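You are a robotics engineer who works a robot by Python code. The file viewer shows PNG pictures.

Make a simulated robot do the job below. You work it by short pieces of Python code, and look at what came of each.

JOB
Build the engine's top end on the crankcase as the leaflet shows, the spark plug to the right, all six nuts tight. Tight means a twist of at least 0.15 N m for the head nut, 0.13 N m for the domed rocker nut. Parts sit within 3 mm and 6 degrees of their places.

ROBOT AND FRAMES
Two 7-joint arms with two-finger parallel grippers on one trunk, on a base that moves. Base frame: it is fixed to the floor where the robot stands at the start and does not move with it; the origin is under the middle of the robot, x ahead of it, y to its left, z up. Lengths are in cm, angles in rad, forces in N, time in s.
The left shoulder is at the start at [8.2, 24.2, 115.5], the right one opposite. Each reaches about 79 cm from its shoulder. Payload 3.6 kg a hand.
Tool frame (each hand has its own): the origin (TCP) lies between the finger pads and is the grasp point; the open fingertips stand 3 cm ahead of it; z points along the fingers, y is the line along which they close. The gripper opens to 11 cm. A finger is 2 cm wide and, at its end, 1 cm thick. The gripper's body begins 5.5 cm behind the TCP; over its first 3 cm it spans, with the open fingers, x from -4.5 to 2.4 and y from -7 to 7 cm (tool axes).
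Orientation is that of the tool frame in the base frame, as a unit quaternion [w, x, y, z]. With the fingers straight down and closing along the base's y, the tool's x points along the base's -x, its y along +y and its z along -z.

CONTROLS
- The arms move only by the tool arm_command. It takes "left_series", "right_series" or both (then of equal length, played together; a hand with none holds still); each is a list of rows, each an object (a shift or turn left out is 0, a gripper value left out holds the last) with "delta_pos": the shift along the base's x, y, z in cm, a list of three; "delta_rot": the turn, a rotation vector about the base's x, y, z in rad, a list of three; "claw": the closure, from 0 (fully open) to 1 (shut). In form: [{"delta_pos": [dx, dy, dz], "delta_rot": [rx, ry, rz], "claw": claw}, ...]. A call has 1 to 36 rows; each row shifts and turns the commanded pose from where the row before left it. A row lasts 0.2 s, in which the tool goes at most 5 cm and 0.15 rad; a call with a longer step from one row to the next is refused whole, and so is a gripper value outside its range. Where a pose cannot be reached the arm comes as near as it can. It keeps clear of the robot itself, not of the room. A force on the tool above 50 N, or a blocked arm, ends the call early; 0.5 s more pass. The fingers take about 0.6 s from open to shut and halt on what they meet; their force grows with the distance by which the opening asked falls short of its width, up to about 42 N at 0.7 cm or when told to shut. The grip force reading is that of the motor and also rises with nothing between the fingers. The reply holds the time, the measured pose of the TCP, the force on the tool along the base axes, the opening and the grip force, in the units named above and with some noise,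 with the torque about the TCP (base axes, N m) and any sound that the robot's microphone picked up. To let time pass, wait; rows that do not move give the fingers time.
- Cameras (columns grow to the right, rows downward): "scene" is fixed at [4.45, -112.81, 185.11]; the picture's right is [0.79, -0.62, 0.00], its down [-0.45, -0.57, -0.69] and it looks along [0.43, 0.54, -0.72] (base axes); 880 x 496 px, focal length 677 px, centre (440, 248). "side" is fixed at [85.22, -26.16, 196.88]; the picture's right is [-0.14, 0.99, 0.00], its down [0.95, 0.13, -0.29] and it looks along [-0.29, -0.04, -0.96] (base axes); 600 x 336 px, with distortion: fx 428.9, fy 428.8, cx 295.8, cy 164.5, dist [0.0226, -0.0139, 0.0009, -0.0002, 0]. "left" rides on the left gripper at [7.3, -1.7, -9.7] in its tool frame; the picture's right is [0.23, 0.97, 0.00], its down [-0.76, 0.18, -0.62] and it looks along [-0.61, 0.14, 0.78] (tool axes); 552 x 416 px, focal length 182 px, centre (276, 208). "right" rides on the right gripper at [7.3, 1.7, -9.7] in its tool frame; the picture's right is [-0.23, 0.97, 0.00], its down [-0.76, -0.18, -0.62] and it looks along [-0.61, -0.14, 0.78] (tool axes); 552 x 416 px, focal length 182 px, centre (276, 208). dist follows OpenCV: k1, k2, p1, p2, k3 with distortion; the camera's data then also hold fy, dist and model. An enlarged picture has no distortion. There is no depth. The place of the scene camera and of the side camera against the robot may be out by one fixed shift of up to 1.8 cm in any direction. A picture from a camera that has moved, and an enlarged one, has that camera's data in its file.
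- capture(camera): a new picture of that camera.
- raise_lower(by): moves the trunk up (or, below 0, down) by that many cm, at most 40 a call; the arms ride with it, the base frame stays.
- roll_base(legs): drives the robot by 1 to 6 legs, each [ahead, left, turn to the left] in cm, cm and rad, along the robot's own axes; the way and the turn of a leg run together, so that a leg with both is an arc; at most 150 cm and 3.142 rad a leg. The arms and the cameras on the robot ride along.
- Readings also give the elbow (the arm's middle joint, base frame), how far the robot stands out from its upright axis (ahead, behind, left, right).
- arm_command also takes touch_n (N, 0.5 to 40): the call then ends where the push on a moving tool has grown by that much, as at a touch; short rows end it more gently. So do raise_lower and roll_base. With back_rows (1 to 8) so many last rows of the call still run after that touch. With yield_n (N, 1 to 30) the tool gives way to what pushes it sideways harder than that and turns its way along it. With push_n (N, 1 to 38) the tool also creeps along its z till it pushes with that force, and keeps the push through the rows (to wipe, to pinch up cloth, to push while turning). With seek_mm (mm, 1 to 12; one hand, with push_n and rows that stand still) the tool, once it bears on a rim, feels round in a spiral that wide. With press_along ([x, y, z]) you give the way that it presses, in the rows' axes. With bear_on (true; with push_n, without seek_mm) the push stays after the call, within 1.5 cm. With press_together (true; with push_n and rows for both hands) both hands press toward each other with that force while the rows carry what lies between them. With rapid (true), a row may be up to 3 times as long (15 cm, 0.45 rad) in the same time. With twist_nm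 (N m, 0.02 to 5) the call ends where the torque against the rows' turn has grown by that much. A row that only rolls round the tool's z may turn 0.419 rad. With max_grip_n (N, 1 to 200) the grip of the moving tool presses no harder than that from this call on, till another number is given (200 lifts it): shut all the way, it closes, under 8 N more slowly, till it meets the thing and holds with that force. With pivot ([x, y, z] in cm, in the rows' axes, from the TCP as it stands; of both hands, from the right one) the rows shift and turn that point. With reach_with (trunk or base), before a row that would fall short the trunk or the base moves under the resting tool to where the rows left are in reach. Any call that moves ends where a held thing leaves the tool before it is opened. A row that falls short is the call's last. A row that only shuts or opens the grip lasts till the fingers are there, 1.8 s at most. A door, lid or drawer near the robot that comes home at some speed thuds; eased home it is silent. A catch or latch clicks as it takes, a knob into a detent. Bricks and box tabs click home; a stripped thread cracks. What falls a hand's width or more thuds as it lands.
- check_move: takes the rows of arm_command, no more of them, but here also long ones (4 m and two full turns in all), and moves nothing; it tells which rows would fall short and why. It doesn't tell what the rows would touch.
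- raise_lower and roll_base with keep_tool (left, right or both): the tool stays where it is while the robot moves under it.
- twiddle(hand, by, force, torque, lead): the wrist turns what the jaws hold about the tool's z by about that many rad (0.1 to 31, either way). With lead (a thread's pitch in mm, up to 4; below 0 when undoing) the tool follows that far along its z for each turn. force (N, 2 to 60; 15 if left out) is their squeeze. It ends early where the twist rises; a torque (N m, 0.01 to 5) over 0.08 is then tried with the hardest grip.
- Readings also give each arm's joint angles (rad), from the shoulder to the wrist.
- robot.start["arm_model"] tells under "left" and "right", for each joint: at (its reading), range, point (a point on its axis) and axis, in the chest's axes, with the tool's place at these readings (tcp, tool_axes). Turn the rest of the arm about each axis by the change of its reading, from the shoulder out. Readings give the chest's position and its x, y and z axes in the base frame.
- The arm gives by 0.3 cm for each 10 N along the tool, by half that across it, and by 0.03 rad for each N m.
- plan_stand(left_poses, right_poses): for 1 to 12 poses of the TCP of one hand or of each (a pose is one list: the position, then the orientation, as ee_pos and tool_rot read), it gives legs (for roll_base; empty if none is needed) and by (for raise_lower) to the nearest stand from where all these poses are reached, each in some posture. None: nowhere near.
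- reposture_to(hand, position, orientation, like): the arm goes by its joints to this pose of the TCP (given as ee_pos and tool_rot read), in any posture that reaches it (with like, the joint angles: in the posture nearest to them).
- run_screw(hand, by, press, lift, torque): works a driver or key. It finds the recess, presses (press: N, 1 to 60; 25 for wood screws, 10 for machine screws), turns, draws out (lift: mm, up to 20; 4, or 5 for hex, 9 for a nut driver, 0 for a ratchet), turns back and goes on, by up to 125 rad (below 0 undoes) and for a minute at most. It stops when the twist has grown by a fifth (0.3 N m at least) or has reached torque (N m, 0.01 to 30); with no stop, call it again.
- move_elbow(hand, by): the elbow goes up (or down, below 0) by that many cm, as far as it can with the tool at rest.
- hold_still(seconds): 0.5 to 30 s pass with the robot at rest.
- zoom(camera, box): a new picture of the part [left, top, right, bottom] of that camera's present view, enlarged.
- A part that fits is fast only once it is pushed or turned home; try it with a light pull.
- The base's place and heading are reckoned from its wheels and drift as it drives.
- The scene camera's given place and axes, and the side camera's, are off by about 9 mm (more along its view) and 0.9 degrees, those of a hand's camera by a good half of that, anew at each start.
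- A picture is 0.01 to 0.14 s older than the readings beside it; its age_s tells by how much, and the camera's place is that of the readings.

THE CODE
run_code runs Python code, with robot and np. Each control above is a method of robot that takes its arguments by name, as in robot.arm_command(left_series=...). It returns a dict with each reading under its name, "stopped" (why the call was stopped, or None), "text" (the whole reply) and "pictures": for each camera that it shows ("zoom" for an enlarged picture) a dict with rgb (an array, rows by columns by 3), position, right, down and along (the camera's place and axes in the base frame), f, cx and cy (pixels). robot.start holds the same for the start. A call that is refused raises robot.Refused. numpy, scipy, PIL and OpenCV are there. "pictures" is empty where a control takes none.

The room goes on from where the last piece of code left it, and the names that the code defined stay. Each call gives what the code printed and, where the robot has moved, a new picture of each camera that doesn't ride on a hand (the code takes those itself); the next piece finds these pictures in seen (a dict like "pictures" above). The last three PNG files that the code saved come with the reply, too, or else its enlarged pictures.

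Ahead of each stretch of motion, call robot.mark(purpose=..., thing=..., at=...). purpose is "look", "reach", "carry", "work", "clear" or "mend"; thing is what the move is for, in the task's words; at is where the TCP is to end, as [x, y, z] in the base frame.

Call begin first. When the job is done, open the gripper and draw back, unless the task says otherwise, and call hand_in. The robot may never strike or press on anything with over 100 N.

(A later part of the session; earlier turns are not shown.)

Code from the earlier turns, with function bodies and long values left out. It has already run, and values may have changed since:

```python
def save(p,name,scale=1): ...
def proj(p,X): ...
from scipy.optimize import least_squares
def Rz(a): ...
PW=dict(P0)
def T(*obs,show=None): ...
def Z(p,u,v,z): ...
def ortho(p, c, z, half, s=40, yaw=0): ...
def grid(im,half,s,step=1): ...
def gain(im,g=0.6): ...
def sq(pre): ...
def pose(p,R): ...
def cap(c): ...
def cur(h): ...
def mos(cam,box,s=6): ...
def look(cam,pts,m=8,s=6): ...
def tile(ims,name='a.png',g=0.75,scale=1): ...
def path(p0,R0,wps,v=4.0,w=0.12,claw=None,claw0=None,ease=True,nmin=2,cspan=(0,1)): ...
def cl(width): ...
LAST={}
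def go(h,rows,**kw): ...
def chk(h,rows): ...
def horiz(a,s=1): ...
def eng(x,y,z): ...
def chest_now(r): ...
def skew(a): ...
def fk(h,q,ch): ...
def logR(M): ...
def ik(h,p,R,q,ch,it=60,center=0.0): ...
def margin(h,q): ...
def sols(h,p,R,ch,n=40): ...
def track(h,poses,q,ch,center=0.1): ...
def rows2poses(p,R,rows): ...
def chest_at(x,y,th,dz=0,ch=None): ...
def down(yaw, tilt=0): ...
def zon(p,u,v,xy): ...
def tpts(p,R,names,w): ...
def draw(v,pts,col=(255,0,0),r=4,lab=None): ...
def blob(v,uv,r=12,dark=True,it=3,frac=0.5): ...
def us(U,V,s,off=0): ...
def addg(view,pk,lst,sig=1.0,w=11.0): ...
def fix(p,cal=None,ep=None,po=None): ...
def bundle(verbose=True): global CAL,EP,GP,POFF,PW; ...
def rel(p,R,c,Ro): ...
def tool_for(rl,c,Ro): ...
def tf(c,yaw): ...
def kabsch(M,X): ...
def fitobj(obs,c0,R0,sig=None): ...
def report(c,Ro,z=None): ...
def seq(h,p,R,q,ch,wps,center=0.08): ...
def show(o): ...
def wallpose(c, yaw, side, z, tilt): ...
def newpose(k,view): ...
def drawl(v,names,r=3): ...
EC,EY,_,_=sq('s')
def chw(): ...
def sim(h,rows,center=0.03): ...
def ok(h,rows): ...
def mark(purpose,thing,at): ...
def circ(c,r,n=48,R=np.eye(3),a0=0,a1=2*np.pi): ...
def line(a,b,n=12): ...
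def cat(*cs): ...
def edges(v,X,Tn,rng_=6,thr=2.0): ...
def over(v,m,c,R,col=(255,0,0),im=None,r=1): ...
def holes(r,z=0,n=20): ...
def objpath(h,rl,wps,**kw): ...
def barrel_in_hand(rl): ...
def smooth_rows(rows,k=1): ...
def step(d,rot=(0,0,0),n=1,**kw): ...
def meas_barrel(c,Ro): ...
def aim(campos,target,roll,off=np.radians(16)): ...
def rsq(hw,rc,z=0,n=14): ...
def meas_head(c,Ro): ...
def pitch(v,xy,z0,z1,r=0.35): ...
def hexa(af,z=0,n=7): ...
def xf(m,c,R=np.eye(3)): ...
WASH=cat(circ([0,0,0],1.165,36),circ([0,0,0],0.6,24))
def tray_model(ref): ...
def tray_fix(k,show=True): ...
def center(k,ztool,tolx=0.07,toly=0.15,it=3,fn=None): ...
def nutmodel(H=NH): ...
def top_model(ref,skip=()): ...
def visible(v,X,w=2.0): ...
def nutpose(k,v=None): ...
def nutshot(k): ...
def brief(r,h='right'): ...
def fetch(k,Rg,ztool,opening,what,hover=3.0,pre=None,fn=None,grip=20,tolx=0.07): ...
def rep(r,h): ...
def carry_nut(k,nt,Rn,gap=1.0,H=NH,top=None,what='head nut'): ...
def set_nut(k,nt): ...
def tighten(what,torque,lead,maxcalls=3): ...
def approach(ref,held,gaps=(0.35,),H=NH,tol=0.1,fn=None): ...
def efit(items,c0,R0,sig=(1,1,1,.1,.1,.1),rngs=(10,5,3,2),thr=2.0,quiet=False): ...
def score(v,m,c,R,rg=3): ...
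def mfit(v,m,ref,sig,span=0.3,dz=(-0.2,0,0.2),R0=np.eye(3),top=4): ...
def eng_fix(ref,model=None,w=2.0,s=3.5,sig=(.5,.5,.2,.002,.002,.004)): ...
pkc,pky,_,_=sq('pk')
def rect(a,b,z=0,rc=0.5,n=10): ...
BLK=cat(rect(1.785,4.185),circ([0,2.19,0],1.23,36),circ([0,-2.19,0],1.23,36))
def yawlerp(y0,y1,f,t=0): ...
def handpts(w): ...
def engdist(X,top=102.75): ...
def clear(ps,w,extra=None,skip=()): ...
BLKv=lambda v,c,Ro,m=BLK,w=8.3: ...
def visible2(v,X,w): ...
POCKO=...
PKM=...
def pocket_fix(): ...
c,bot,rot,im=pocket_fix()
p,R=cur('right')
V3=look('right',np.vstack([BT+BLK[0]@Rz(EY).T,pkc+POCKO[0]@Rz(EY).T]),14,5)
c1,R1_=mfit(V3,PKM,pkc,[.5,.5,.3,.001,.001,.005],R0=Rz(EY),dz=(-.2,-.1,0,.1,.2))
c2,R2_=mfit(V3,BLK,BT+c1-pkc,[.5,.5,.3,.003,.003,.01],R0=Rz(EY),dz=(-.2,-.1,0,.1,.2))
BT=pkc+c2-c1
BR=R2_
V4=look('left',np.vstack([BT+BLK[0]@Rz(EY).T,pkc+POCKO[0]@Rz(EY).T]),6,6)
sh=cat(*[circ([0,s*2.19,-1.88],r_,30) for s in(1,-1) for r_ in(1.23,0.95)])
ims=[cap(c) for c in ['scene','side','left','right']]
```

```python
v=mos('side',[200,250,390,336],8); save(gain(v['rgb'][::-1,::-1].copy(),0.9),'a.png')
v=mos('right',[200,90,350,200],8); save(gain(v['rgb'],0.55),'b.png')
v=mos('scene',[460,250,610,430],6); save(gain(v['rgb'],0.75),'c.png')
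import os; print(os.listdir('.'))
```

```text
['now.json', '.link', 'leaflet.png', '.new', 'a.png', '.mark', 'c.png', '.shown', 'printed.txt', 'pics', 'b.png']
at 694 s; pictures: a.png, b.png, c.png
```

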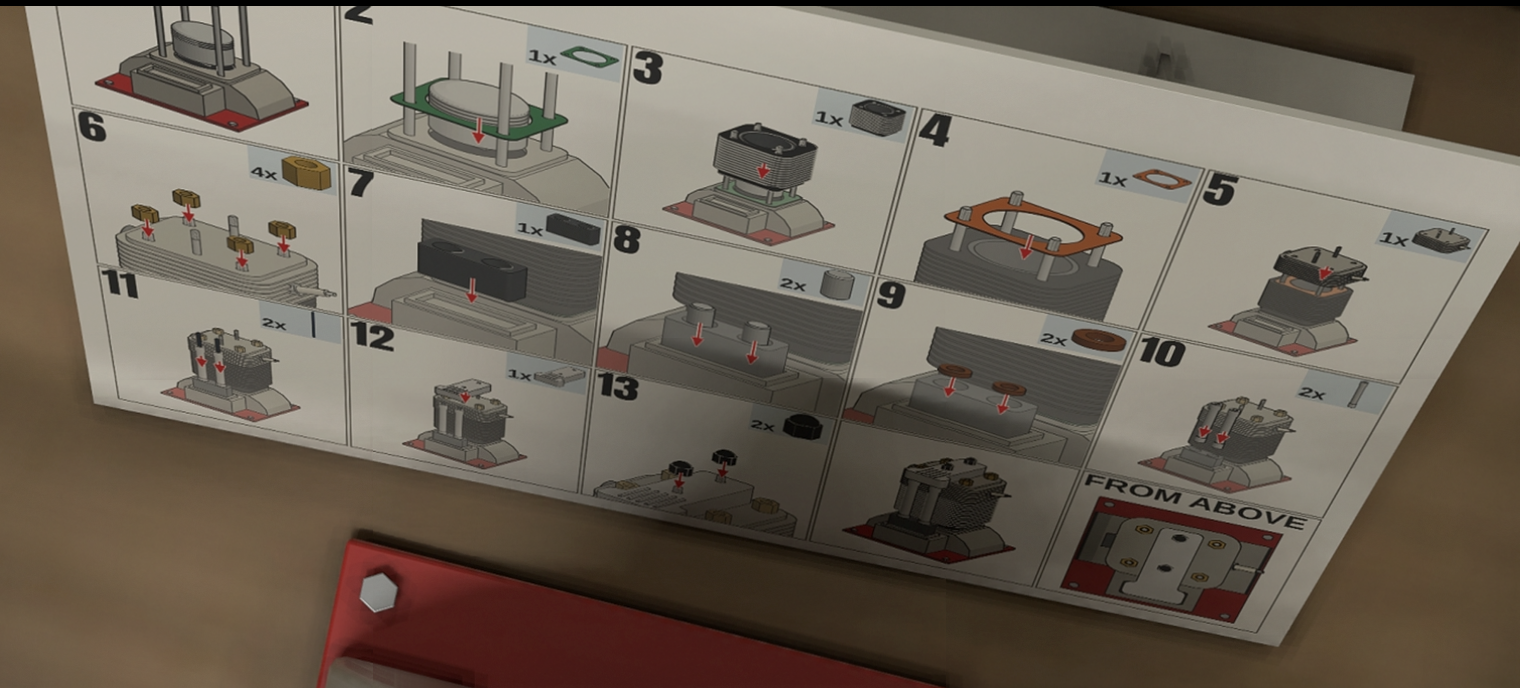

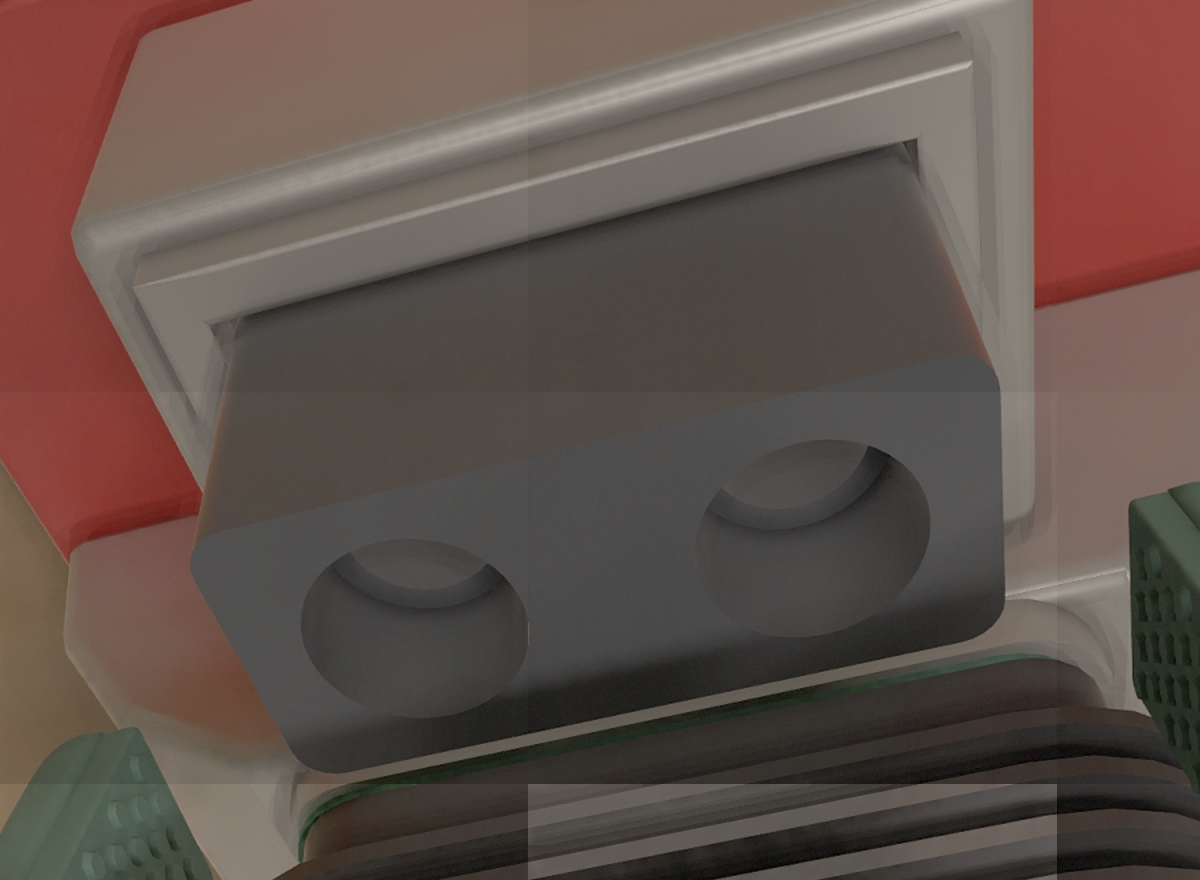

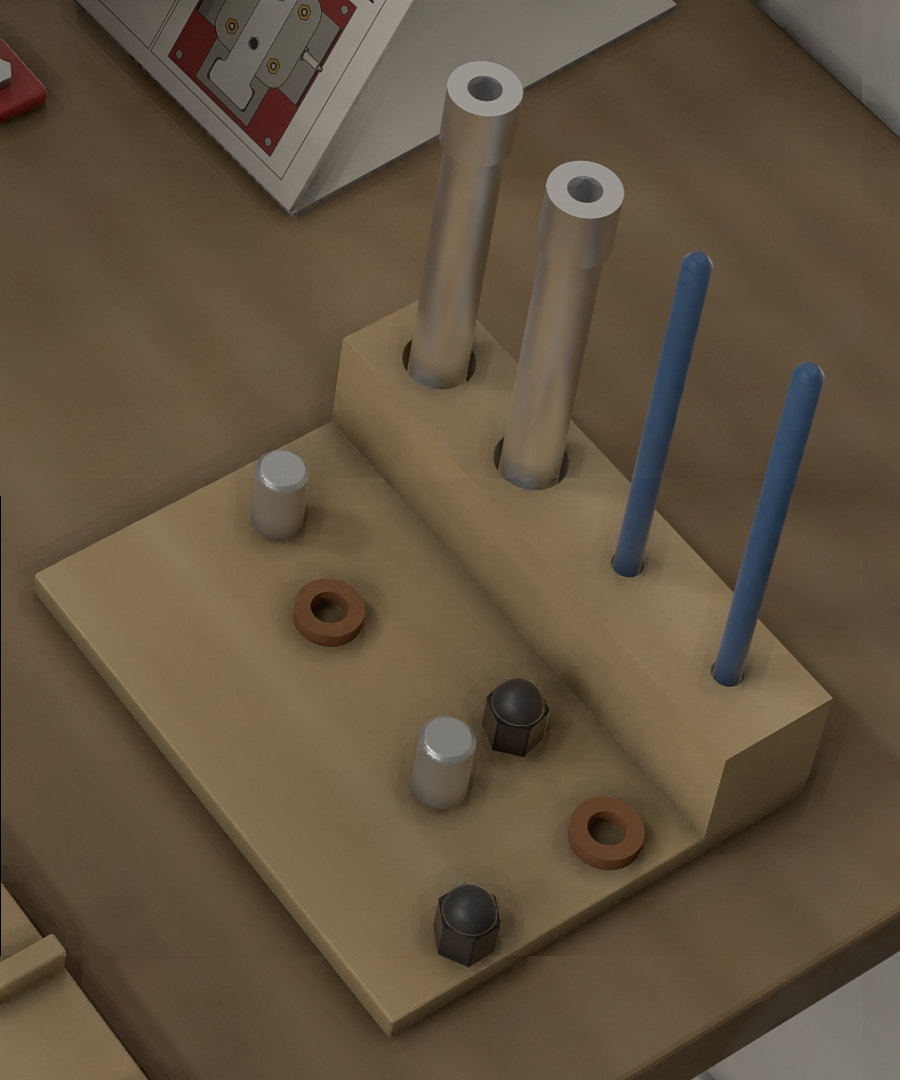

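```python
def cylm(campos,top,Ro,r,h,rt=None,ch=0.12,nl=10,topc=True,botc=True):
    """edges of a cylinder seen from campos; in the part's own frame (origin top centre, z up)"""
    o=Ro.T@(campos-top); a=np.arctan2(o[1],o[0]); d=np.hypot(o[0],o[1]); b=np.arccos(min(r/d,1)); ms=[]
    if topc: ms.append(circ([0,0,0],rt or r,28))
    for s in(1,-1):
        q=r*np.array([np.cos(a+s*b),np.sin(a+s*b),0]); ms.append(line(q+[0,0,-ch-0.05],q+[0,0,-h+ch+0.05],nl))
    if botc: ms.append(circ([0,0,-h+ch*0.7],r-ch*0.15,16,a0=a-b*0.9,a1=a+b))
    return cat(*ms)
TR,TH=0.9,2.83
Rt=down(EY,np.radians(15)); OFF=np.array([0.55,0,2.40])
p,R=cur('right'); pn=PW['t1']-Rt@OFF
rows=path(p,R,[([51.8,-31,92.3],Rt),([55,-42,91.5],Rt),(pn+[-2.5,3,7.5],Rt),(pn+[0,0,2.6],Rt)],v=4.2,claw=cl(3.4),claw0=cl(9.6),cspan=(0.1,0.7))
print(len(rows),ok('right',rows)); sim('right',rows); clear(rows2poses(p,R,rows),9.6)
clear([(pn,Rt)],3.4)
```

```text
13 right hand would fall short: row 5, 6, 7 (row 5: joint 4 at its end (1 is at the shoulder); short by 1.1 cm and 0.0 rad; another posture of the arm reaches the last pose; with reach_with the robot looks for a place from which the rows are in reach)
13 False
model: err 2.89 margin 0.02 [ 0.21  0.56  0.05  2.13  1.4  -2.39  1.48]
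clearances {'engine': (1.7, 0), 'tube1': (2.3, 12), 'tube2': (3.5, 12), 'rod1': (5.8, 12), 'rsm': (5.7, 0)}
clearances {'tube1': (2.3, 0), 'tube2': (3.6, 0)}
at 694 s; pictures: scene, side
```

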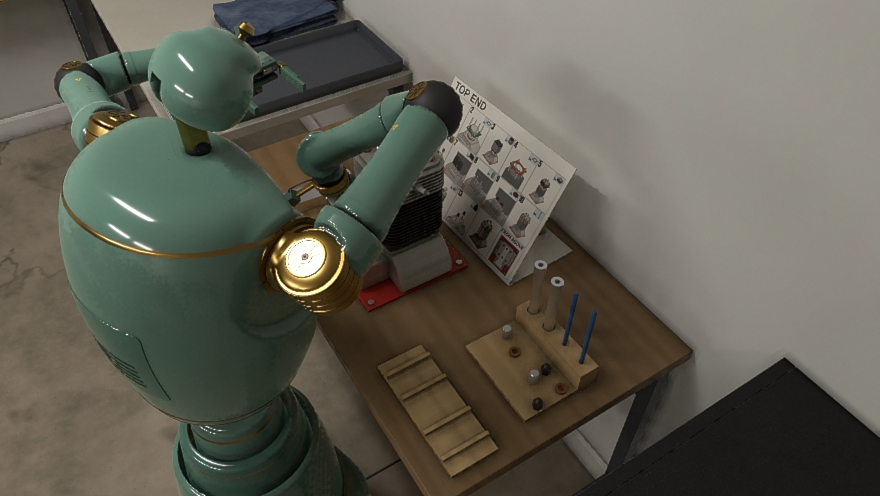

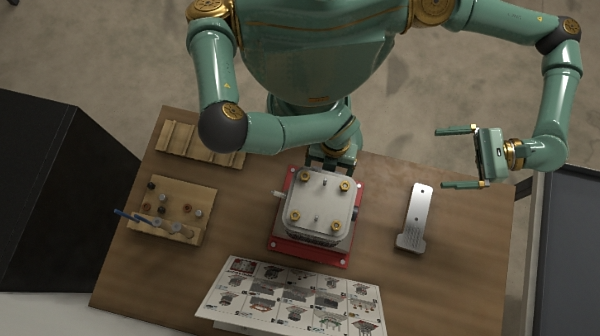

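```python
for wp in ([[52.4,-31,90.5],[56,-42,88.5]],[[52.4,-31,90.3],[55,-40,87.5]],[[52.4,-31,90.3],[56.5,-42,87]]):
    rows=path(p,R,[(wp[0],Rt),(wp[1],Rt),(pn+[-2.5,3,6.0],Rt),(pn+[0,0,2.6],Rt)],v=4.2,claw=cl(3.4),claw0=cl(9.6),cspan=(0.1,0.7))
    print(len(rows),ok('right',rows)); sim('right',rows); clear(rows2poses(p,R,rows),9.6)
print(LAST['right_joint angles'],LAST.get('trunk travel'))
```

```text
12 True
model: err 0.00 margin 0.02 [ 1.88  1.28 -2.23  2.13  1.35 -1.22  1.73]
clearances {'engine': (1.5, 3), 'tube1': (2.3, 11), 'tube2': (3.5, 11), 'rod1': (5.8, 11), 'rsm': (5.7, 0)}
12 True
model: err 0.00 margin 0.03 [ 1.89  1.28 -2.24  2.13  1.35 -1.22  1.73]
clearances {'engine': (1.5, 3), 'tube1': (2.3, 11), 'tube2': (3.5, 11), 'rod1': (5.8, 11), 'rsm': (5.7, 0)}
12 True
model: err 0.00 margin 0.05 [ 1.89  1.28 -2.24  2.13  1.35 -1.22  1.73]
clearances {'engine': (1.4, 3), 'tube1': (2.3, 11), 'tube2': (3.5, 11), 'rod1': (5.8, 11), 'rsm': (5.7, 0)}
[2.149, 0.009, -2.103, 2.063, 1.881, -1.3, 2.724] None
at 694 s; pictures: scene, side
```

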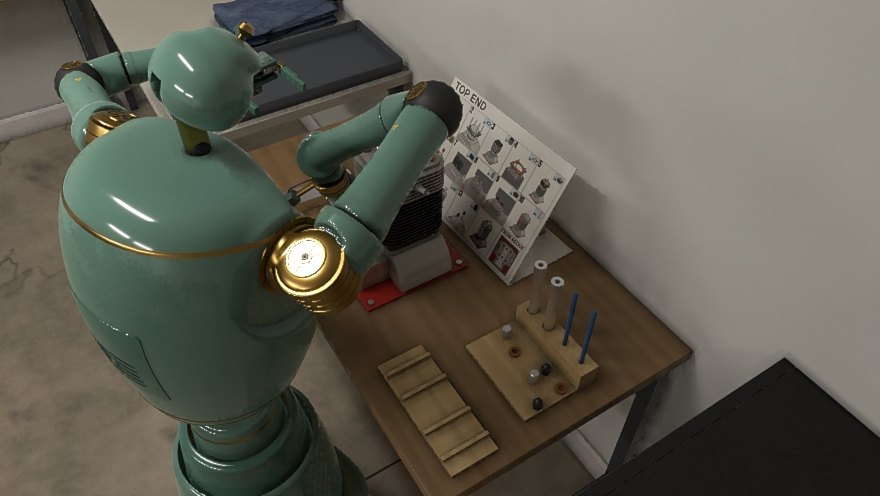

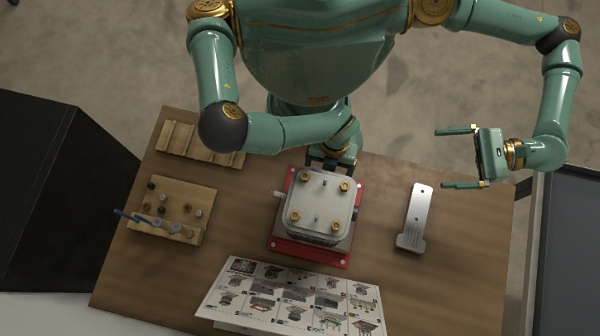

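```python
rows=path(p,R,[([52.3,-31,90.4],Rt),([55.8,-41.5,87.5],Rt),(pn+[-2.5,3,6.0],Rt),(pn+[0,0,2.2],Rt)],v=4.2,claw=cl(3.4),claw0=cl(9.6),cspan=(0.1,0.7))
assert ok('right',rows); clear(rows2poses(p,R,rows),9.6)
mark('reach','tappet',pn); r=go('right',rows,max_grip_n=200)
def tap_fix(k,ref=None,Ro=np.eye(3),sig=(.5,.5,.3,.002,.002,.002)):
    p,R=cur('right'); ref=PW[k] if ref is None else ref; v=look('right',np.array([ref,ref-[0,0,TH],p+R@[1,2,3],p+R@[1,-2,3]]),20,6)
    m=cylm(fix(v)['position'],ref,Ro,TR,TH,rt=0.76)
    c,Ro=mfit(v,m,ref,sig,R0=Ro); return c,v,over(v,m,c,Ro)
c,v,im=tap_fix('t1'); p,R=cur('right'); print(R.T@(c-p)); tile([v,im],g=0.6)
```

```text
clearances {'engine': (1.5, 3), 'tube1': (2.3, 11), 'tube2': (3.5, 11), 'rod1': (5.8, 11), 'rsm': (5.8, 0)}
t 696.9 stop: None | [67.13, -57.81, 82.42] F [0.5, -0.2, 0.3] M [-0.03, 0.03, 0.01] w 3.36 0.0
mfit score 0.69 offset [-0.007 -0.152  0.301] [0.007 0.01  0.   ]
[1.045 0.173 4.385]
a.png offsets [  0 546] (462, 1092, 3)
at 697 s; pictures: scene, side, a.png
```

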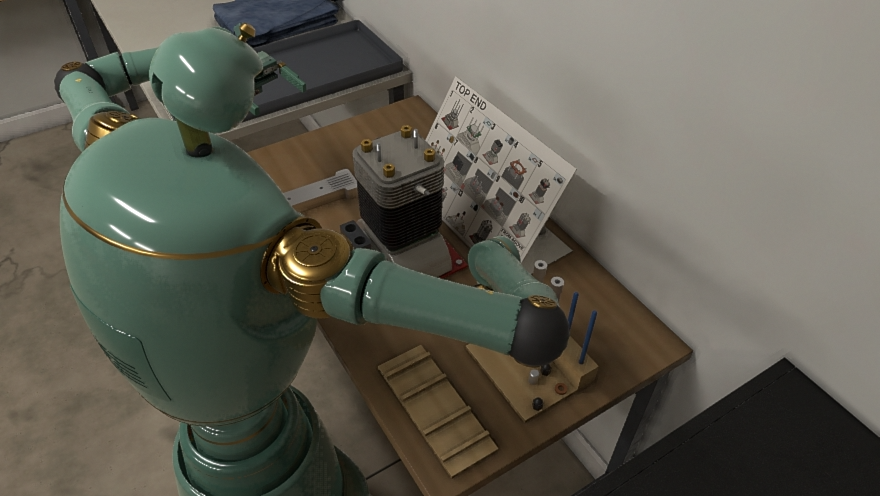

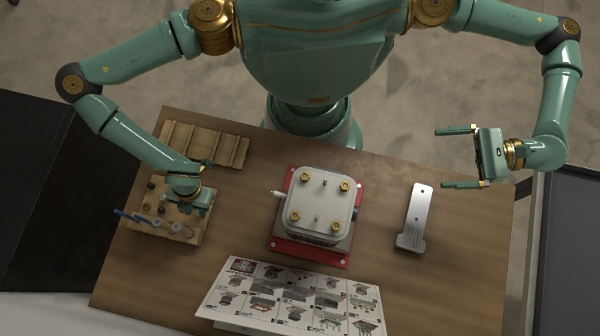

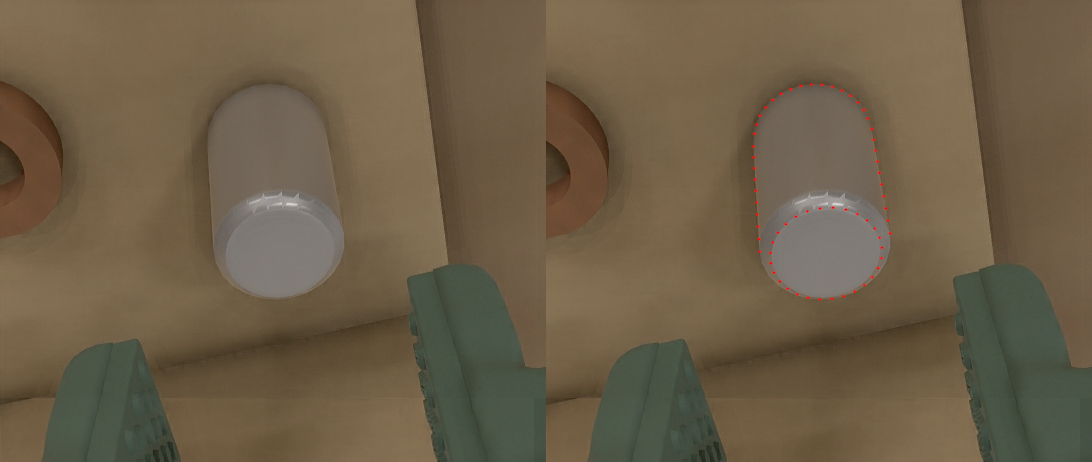

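```python
p,R=cur('right'); ref=PW['t1']
v=look('right',np.array([ref,ref-[0,0,TH],PW['w1'],p+R@[1,2,3],p+R@[1,-2,3]]),24,6)
cw,Rw=mfit(v,WASH,PW['w1'],(.5,.5,.15,.002,.002,.002),dz=(0,))
print(cw-PW['w1'])
# tappet size with its foot on the tray
zb=74.95+(cw-PW['w1'])[2]; cp=fix(v)['position']
def tm(x): 
    top=np.array([x[0],x[1],zb+x[3]]); m=cylm(cp,top,np.eye(3),x[2],x[3],rt=x[4],ch=x[2]-x[4]); return top,m
x=np.array([ref[0]+.25,ref[1]-.17,0.92,2.85,0.77])
for rg in(10,5,3,2):
    top,m=tm(x); E=edges(v,top+m[0],m[1],rg,1.0)
    def res(x):
        top,m=tm(x); return (((proj(fix(v),top+m[0])-E[0])*E[1]).sum(1))[E[2]]
    x=least_squares(res,x,loss='cauchy',f_scale=max(.5,rg/5)).x
print(x,zb,np.median(np.abs(res(x)))); top,m=tm(x)
im=over(v,m,top,np.eye(3),im=over(v,WASH,cw,Rw))
for s in(1,-1):
    w_=LAST['right_gripper_width']/2
    im=over(v,cat(line([1,s*w_,3],[1,s*(w_+1),3],4),line([1,s*w_,3],[-1,s*w_,3],6)),p,R,(0,255,255),im)
tile([im],g=0.6,scale=2)
```

```text
mfit score 0.52 offset [ 0.034 -0.061  0.134] [-0.007 -0.008  0.   ]
[ 0.034 -0.061  0.134]
[ 67.353 -57.688   0.907   2.89    0.757] 75.08443164739977 0.13333271397080268
a.png offsets [0] (510, 732, 3)
at 697 s; pictures: a.png
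```

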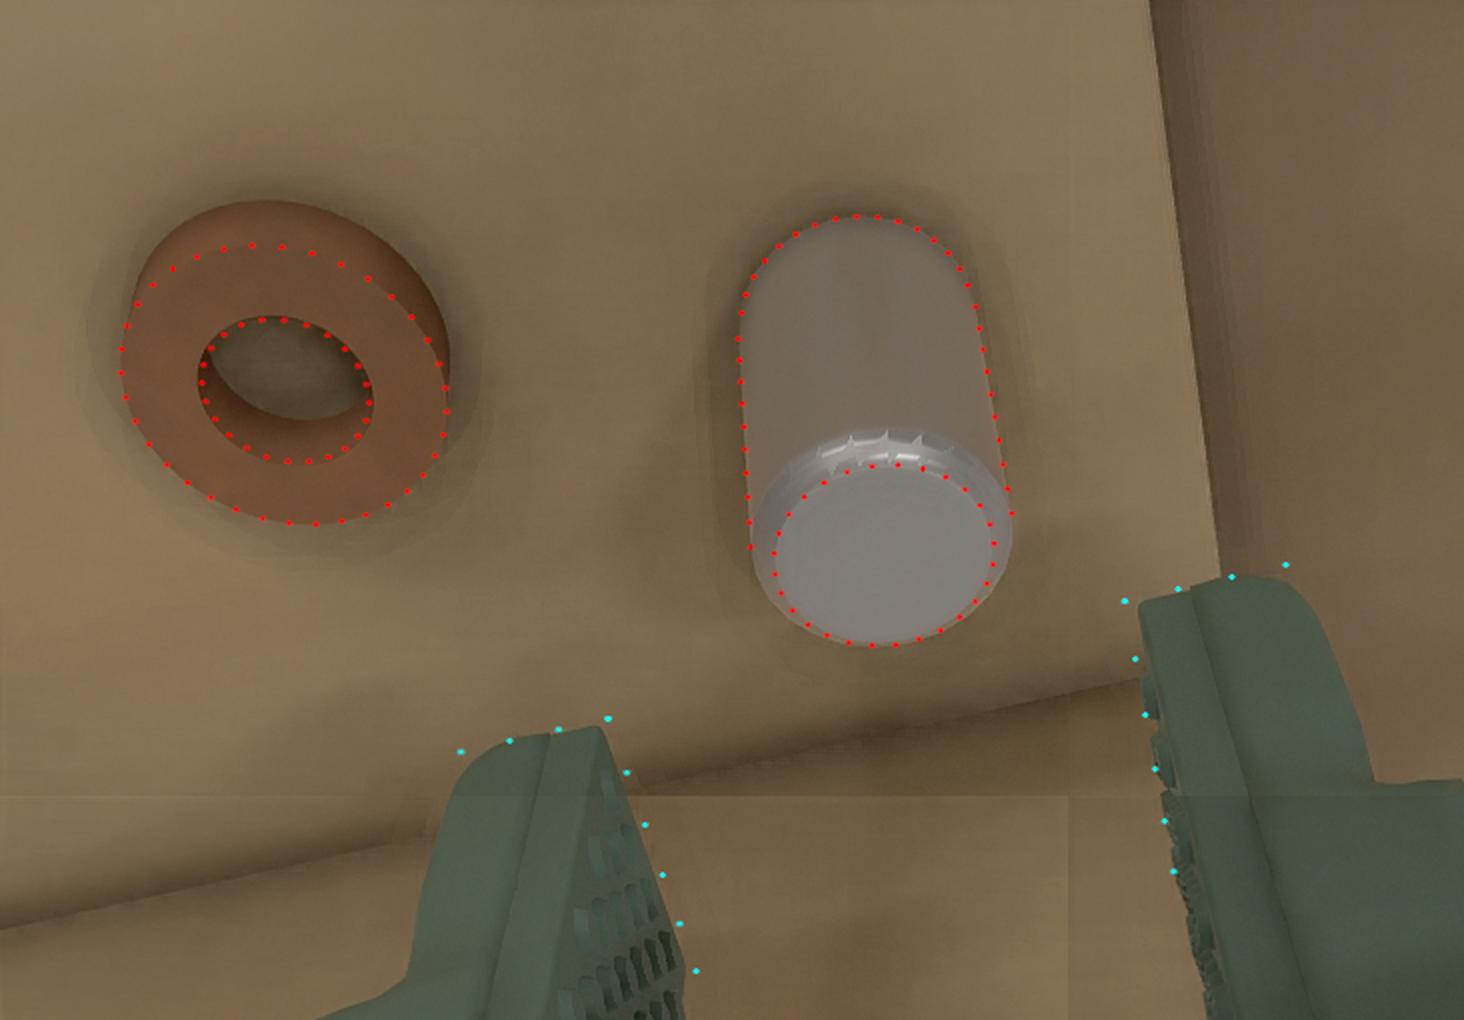

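```python
TR,TH=0.907,2.89; OFF=np.array([0.45,0,2.35])
def tap_fix(k,ref=None,Ro=np.eye(3),sig=(.5,.5,.08,.002,.002,.002),dz=(0,)):
    p,R=cur('right'); ref=PW[k] if ref is None else ref; v=look('right',np.array([ref,ref-[0,0,TH],p+R@[1,2,3],p+R@[1,-2,3]]),20,6)
    m=cylm(fix(v)['position'],ref,Ro,TR,TH,rt=0.757,ch=0.15)
    c,Ro=mfit(v,m,ref,sig,R0=Ro,dz=dz); return c,v,over(v,m,c,Ro)
def fing(v,im):
    p,R=cur('right'); w_=LAST['right_gripper_width']/2
    for s in(1,-1): im=over(v,cat(line([1,s*w_,3],[1,s*(w_+1),3],4),line([1,s*w_,3],[-1,s*w_,3],6)),p,R,(0,255,255),im)
    return im
c=top; p,R=cur('right'); d=c-Rt@OFF-p; print(d,np.degrees(logR(Rt@R.T)))
go('right',step([d[0]*.8,d[1]*.8,d[2]*.4],logR(Rt@R.T))+step([d[0]*.2,d[1]*.2,d[2]*.4])+step([0,0,d[2]*.2])+[{}])
c,v,im=tap_fix('t1',top); p,R=cur('right'); print(R.T@(c-p)); tile([fing(v,im)],g=0.6,scale=2)
```

```text
[ 0.08   0.166 -2.219] [-0.102  0.401  0.086]
t 697.9 stop: None | [67.42, -57.56, 80.12] F [-1.2, -0.4, 0.3] M [0.02, -0.01, 0.01] w 3.36 0.0
mfit score 0.71 offset [ 0.06   0.06  -0.053] [-0.009 -0.003  0.   ]
[ 0.577 -0.107  2.323]
a.png offsets [0] (384, 546, 3)
at 698 s; pictures: scene, side, a.png
```

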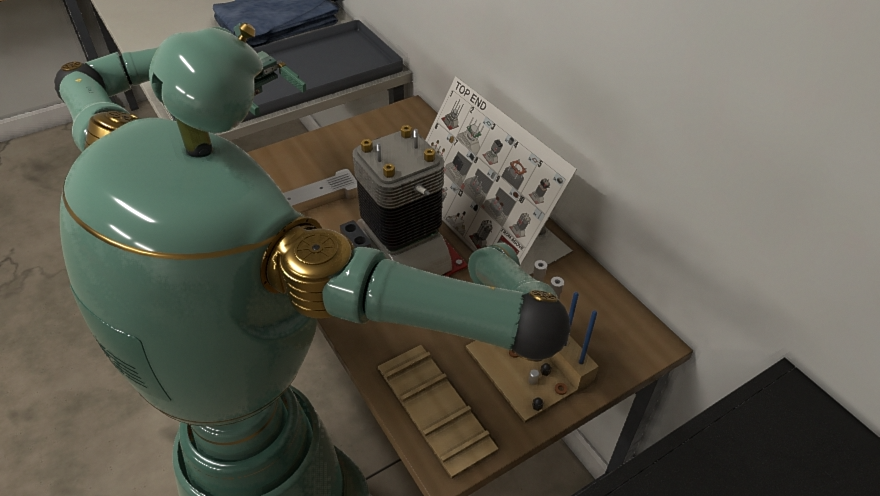

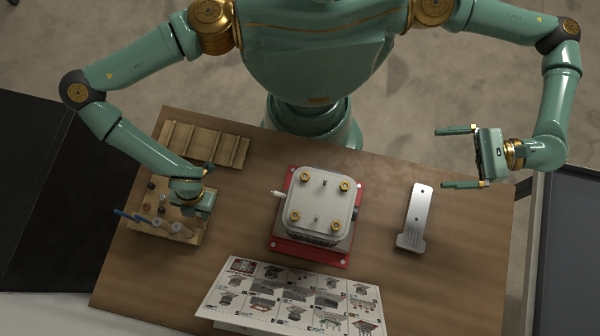

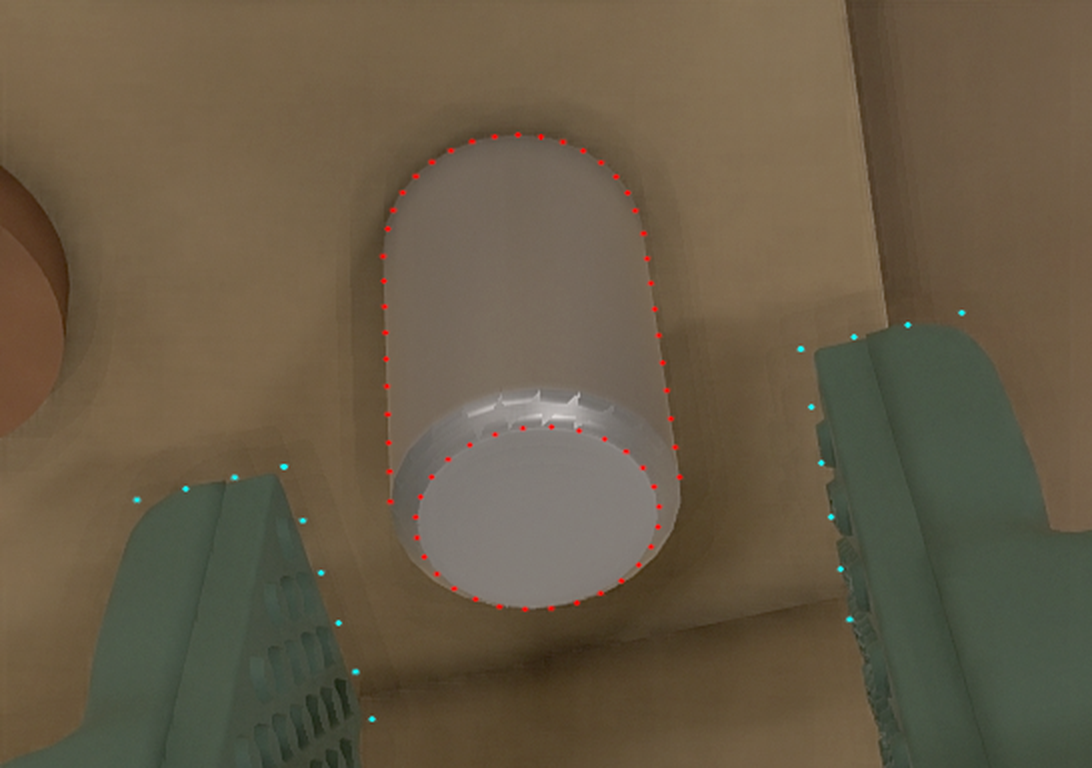

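```python
e=R.T@(c-p)-[0.42,0,2.33]
go('right',step(R@e)+[{},{'claw':1.0}],max_grip_n=20)
c,v,im=tap_fix('t1',c,sig=(.5,.5,.08,.02,.02,.002)); p,R=cur('right'); print(R.T@(c-p)); tile([fing(v,im)],g=0.6,scale=2)
```

```text
t 699.6 stop: None | [67.38, -57.54, 80.23] F [-0.9, -1.0, 1.9] M [-0.03, -0.02, 0.01] w 1.71 20.0
mfit score 0.73 offset [ 0.034  0.068 -0.006] [0.002 0.18  0.   ]
[ 0.428 -0.003  2.416]
a.png offsets [0] (378, 546, 3)
at 700 s; pictures: scene, side, a.png
```

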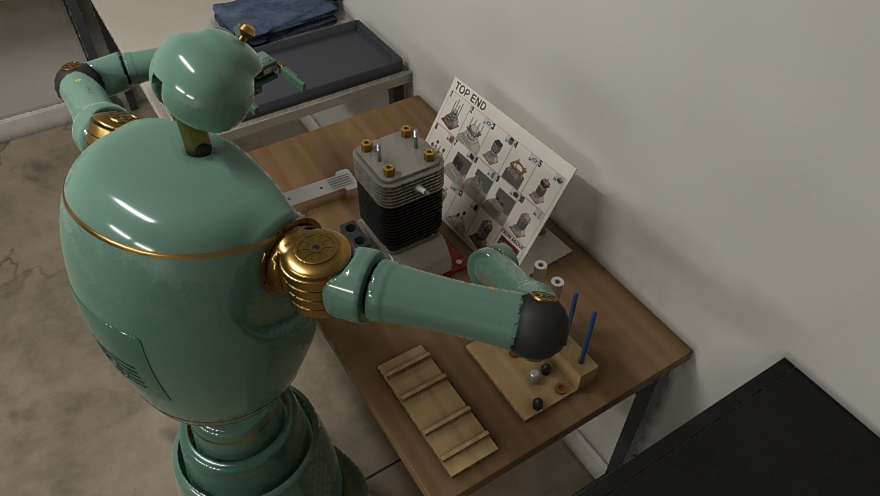

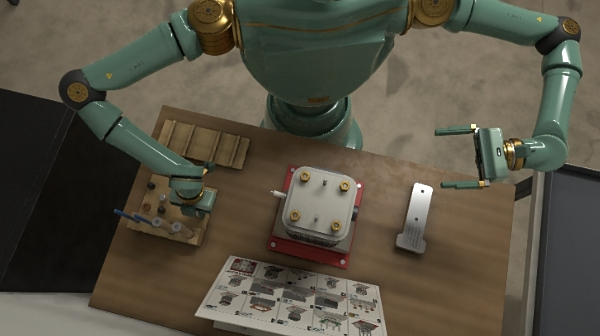

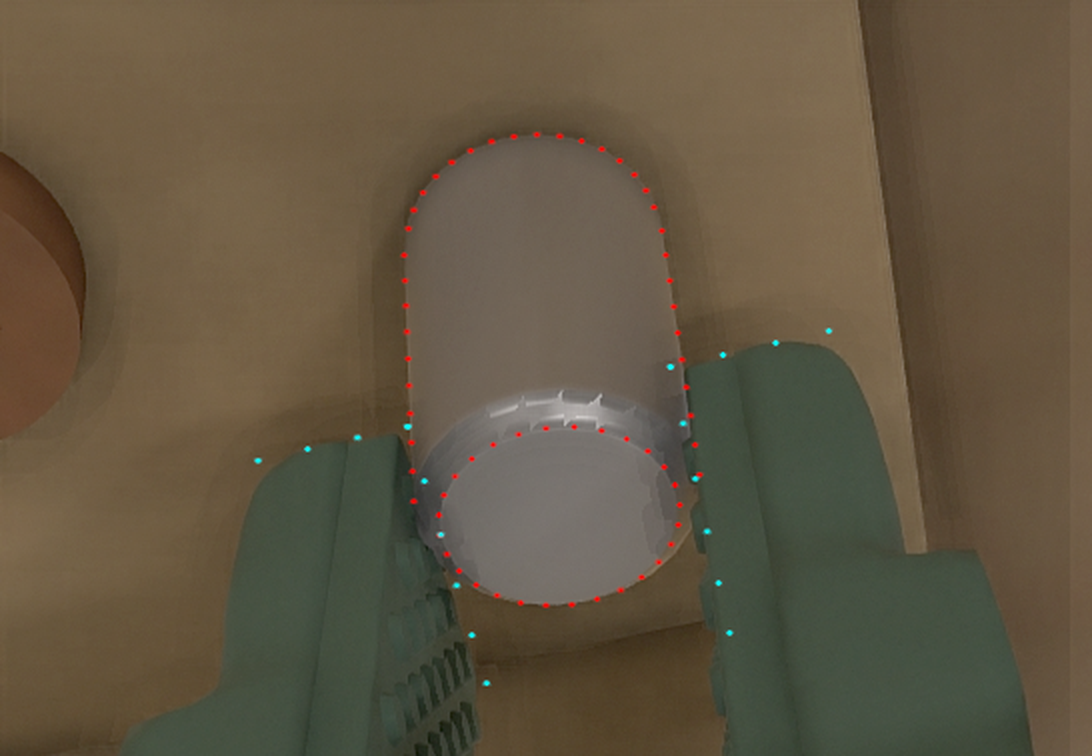

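```python
rlt=rel(p,R,c,np.eye(3))
HOLE={'p':BT+BR@[0,2.19,0],'m':BT+BR@[0,-2.19,0]}
def to_block(rl,k,H,gap=0.7,what='tappet',dry=False):
    p,R=cur('right'); pT,RT=tool_for(rl,HOLE[k]+[0,0,H+gap],np.eye(3))
    wps=[(p+[-0.3,0,2.5],R),(np.array([p[0]-3.5,min(p[1]+4,-54),86]),R),([56.3,-42,87.5],RT),([52.7,-32,pT[2]-0.2],RT),(pT+[-0.5,-2.5,0.4],RT),(pT,RT)]
    rows=path(p,R,wps,v=4.0); ps=rows2poses(p,R,rows); clear(ps,2.2); print([np.round(a+b@rl[0]-[0,0,H],1) for a,b in ps[-7:]])
    if not ok('right',rows) or dry: sim('right',rows); return False
    mark('carry',what,pT-[0,0,gap+min(H-0.6,2.0)]); go('right',rows); return True
to_block(rlt,'p',TH,dry=True)
```

```text
clearances {'engine': (0.7, 13), 'tube1': (2.3, 0), 'tube2': (3.6, 0), 'rsm': (4.7, 13)}
[array([ 54.9, -38.7,  83.4]), array([ 53.6, -35.7,  85.1]), array([ 52.9, -32.3,  86.3]), array([ 53.1, -28.6,  86.7]), array([ 53.7, -25. ,  86.9]), array([ 54.1, -22.5,  86.8]), array([ 54.3, -21.4,  86.5])]
model: err 0.00 margin 0.04 [ 1.89  0.09 -1.84  1.99  1.93 -1.74  2.81]
at 700 s; pictures: scene, side
```

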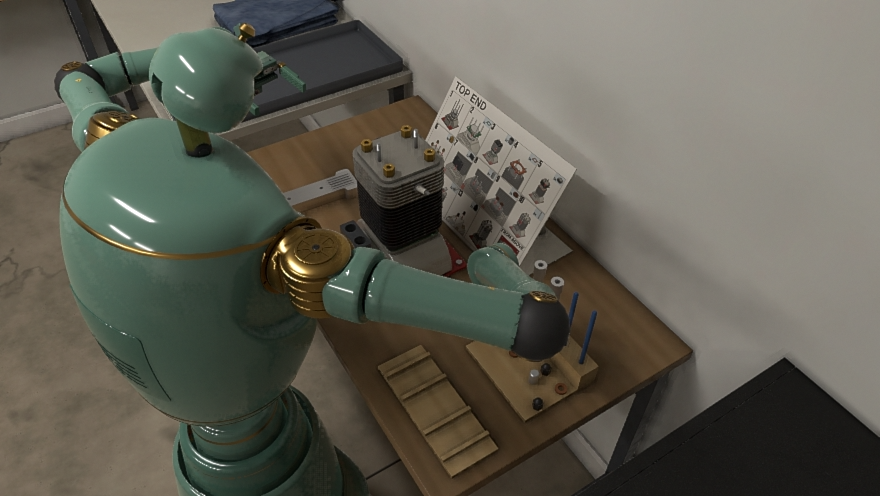

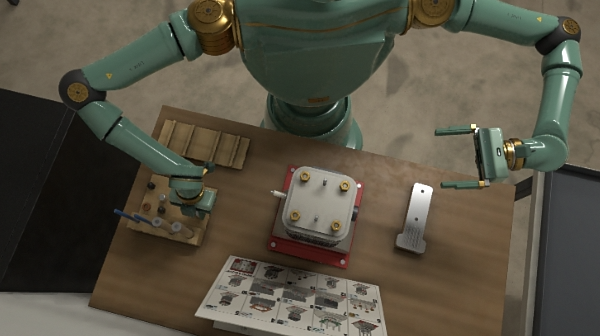

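```python
def to_block(rl,k,H,gap=0.7,what='tappet',dry=False):
    p,R=cur('right'); pT,RT=tool_for(rl,HOLE[k]+[0,0,H+gap],np.eye(3))
    wps=[(p+[-0.3,0,2.5],R),(np.array([p[0]-3.5,min(p[1]+4,-54),86]),R),([56.3,-42,87.5],RT),([52.7,-32.5,pT[2]+0.1],RT),(pT+[-0.5,-2.5,0.6],RT),(pT,RT)]
    rows=path(p,R,wps,v=4.0); ps=rows2poses(p,R,rows); clear(ps,2.2)
    if not ok('right',rows) or dry: sim('right',rows); return False
    mark('carry',what,pT-[0,0,gap+min(H-0.6,2.0)]); go('right',rows); return True
if to_block(rlt,'p',TH):
    p,R=cur('right'); v=look('right',np.vstack([BT+BLK[0]@BR.T,p+R@[1,0,3]]),14,6)
    c,Ro=p+R@rlt[0],R@rlt[1]; m=cylm(fix(v)['position'],c,Ro,TR,TH,rt=0.757,ch=0.15)
    tile([over(v,m,c,Ro,(0,255,255),over(v,BLK,BT,BR))],g=0.55,scale=1.5)
```

```text
clearances {'engine': (0.7, 13), 'tube1': (2.4, 0), 'tube2': (3.6, 0), 'rsm': (4.7, 12)}
t 703.0 stop: None | [54.36, -21.51, 91.69] F [0.7, -0.5, 0.0] M [0.01, 0.0, 0.03] w 1.71 20.1
a.png offsets [0] (474, 762, 3)
at 703 s; pictures: scene, side, a.png
```

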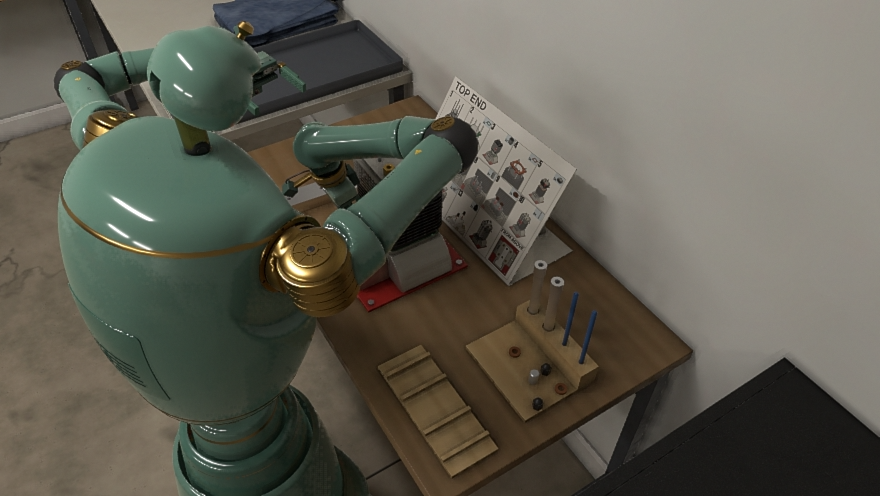

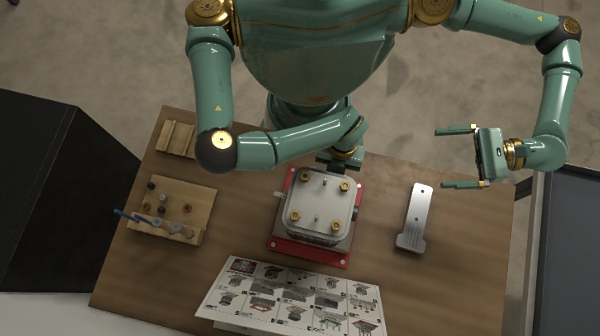

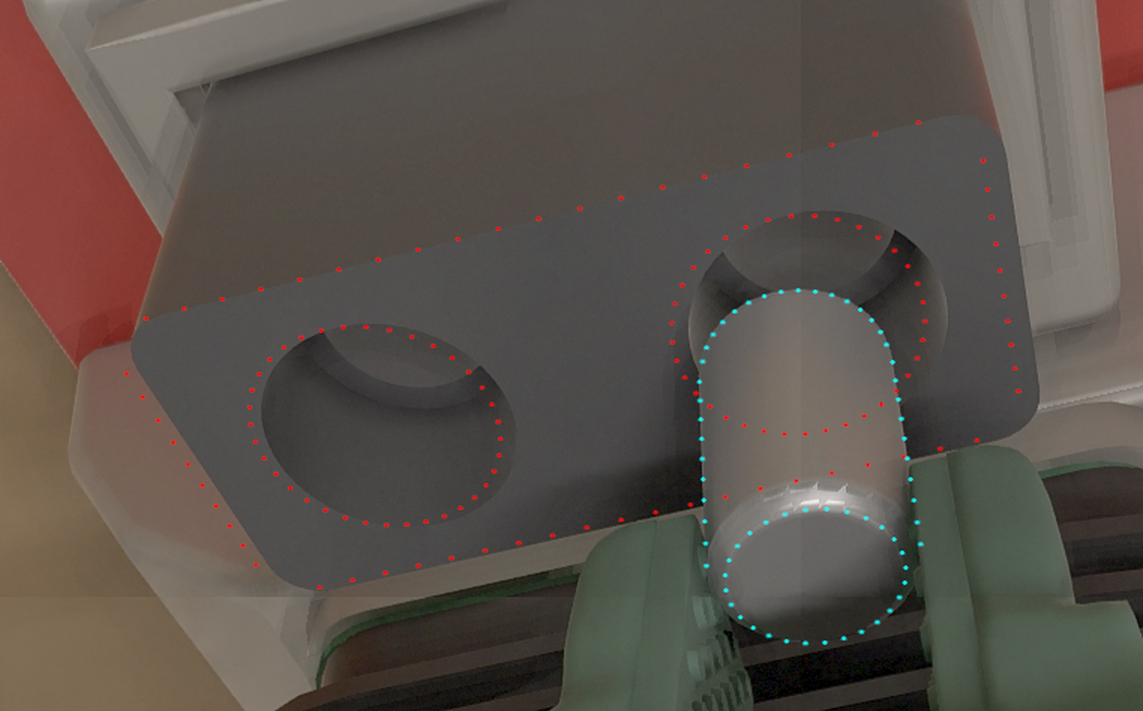

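```python
def hid_cyl(v,X,c,Ro,r,h):
    """points hidden by a cylinder (top centre c)"""
    o=Ro.T@(fix(v)['position']-c); Q=(X-c)@Ro; t=np.linspace(0.3,0.995,200)[None,:,None]; P=o+(Q-o)[:,None,:]*t
    return ((np.hypot(P[...,0],P[...,1])<r+0.08)&(P[...,2]<0.05)&(P[...,2]>-h-0.05)).any(1)
def vis2(v,X,w):
    p,R=cur('right'); o=R.T@(fix(v)['position']-p); Q=(X-p)@R; keep=np.ones(len(X),bool)
    for lo,hi in [([-4.5,-5.8,-14],[2.45,5.8,-5.4]),([-1.15,-w/2-1.6,-5.5],[1.15,-w/2+.05,3.1]),([-1.15,w/2-.05,-5.5],[1.15,w/2+1.6,3.1])]:
        d=Q-o; t1=(np.array(lo)-o)/d; t2=(np.array(hi)-o)/d; a=np.minimum(t1,t2).max(1); b=np.maximum(t1,t2).min(1); keep&=~((a<b)&(a<1)&(b>0))
    return keep
def blk_fix(rl=None,r=TR,h=TH,cam='right',sigz=0.2,ref=None,extra=(),m0=None):
    ref=BT if ref is None else ref; m0=BLK if m0 is None else m0
    p,R=cur('right'); X=ref+m0[0]@BR.T; v=look(cam,np.vstack([X,p+R@[1,0,3],*extra]),14 if cam=='right' else 6,6); k=vis2(v,X,LAST['right_gripper_width'])
    if rl is not None: k&=~hid_cyl(v,X,p+R@rl[0],R@rl[1],r,h)
    m=(m0[0][k],m0[1][k]); c,Ro=mfit(v,m,ref,(.5,.5,sigz,.002,.002,.005),R0=BR,dz=(-.15,0,.15) if sigz>.1 else (0,))
    return c,Ro,v,over(v,m,c,Ro)
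cb,Rb_,v,im=blk_fix(rlt); p,R=cur('right'); c,Ro=p+R@rlt[0],R@rlt[1]
bot=c-Ro[:,2]*TH; print('hole - bottom',Rz(-EY)@(cb+Rb_@[0,2.19,0]-bot),'tilt',np.degrees(Ro[:,2]))
vl=look('left',np.vstack([BT+BLK[0]@BR.T,c,p]),6,6); m=cylm(fix(vl)['position'],c,Ro,TR,TH,rt=0.757,ch=0.15)
tile([im],g=0.55,scale=1.5); tile([vl,over(vl,m,c,Ro,(0,255,255),over(vl,BLK,cb,Rb_))],'b.png',g=0.6,scale=3)
```

```text
mfit score 0.74 offset [-0.067  0.211  0.157] [-0.005  0.     0.066]
hole - bottom [ 0.012  0.252 -0.512] tilt [-0.099 -0.064 57.296]
a.png offsets [0] (474, 762, 3)
b.png offsets [  0 198] (222, 396, 3)
at 703 s; pictures: a.png, b.png
```

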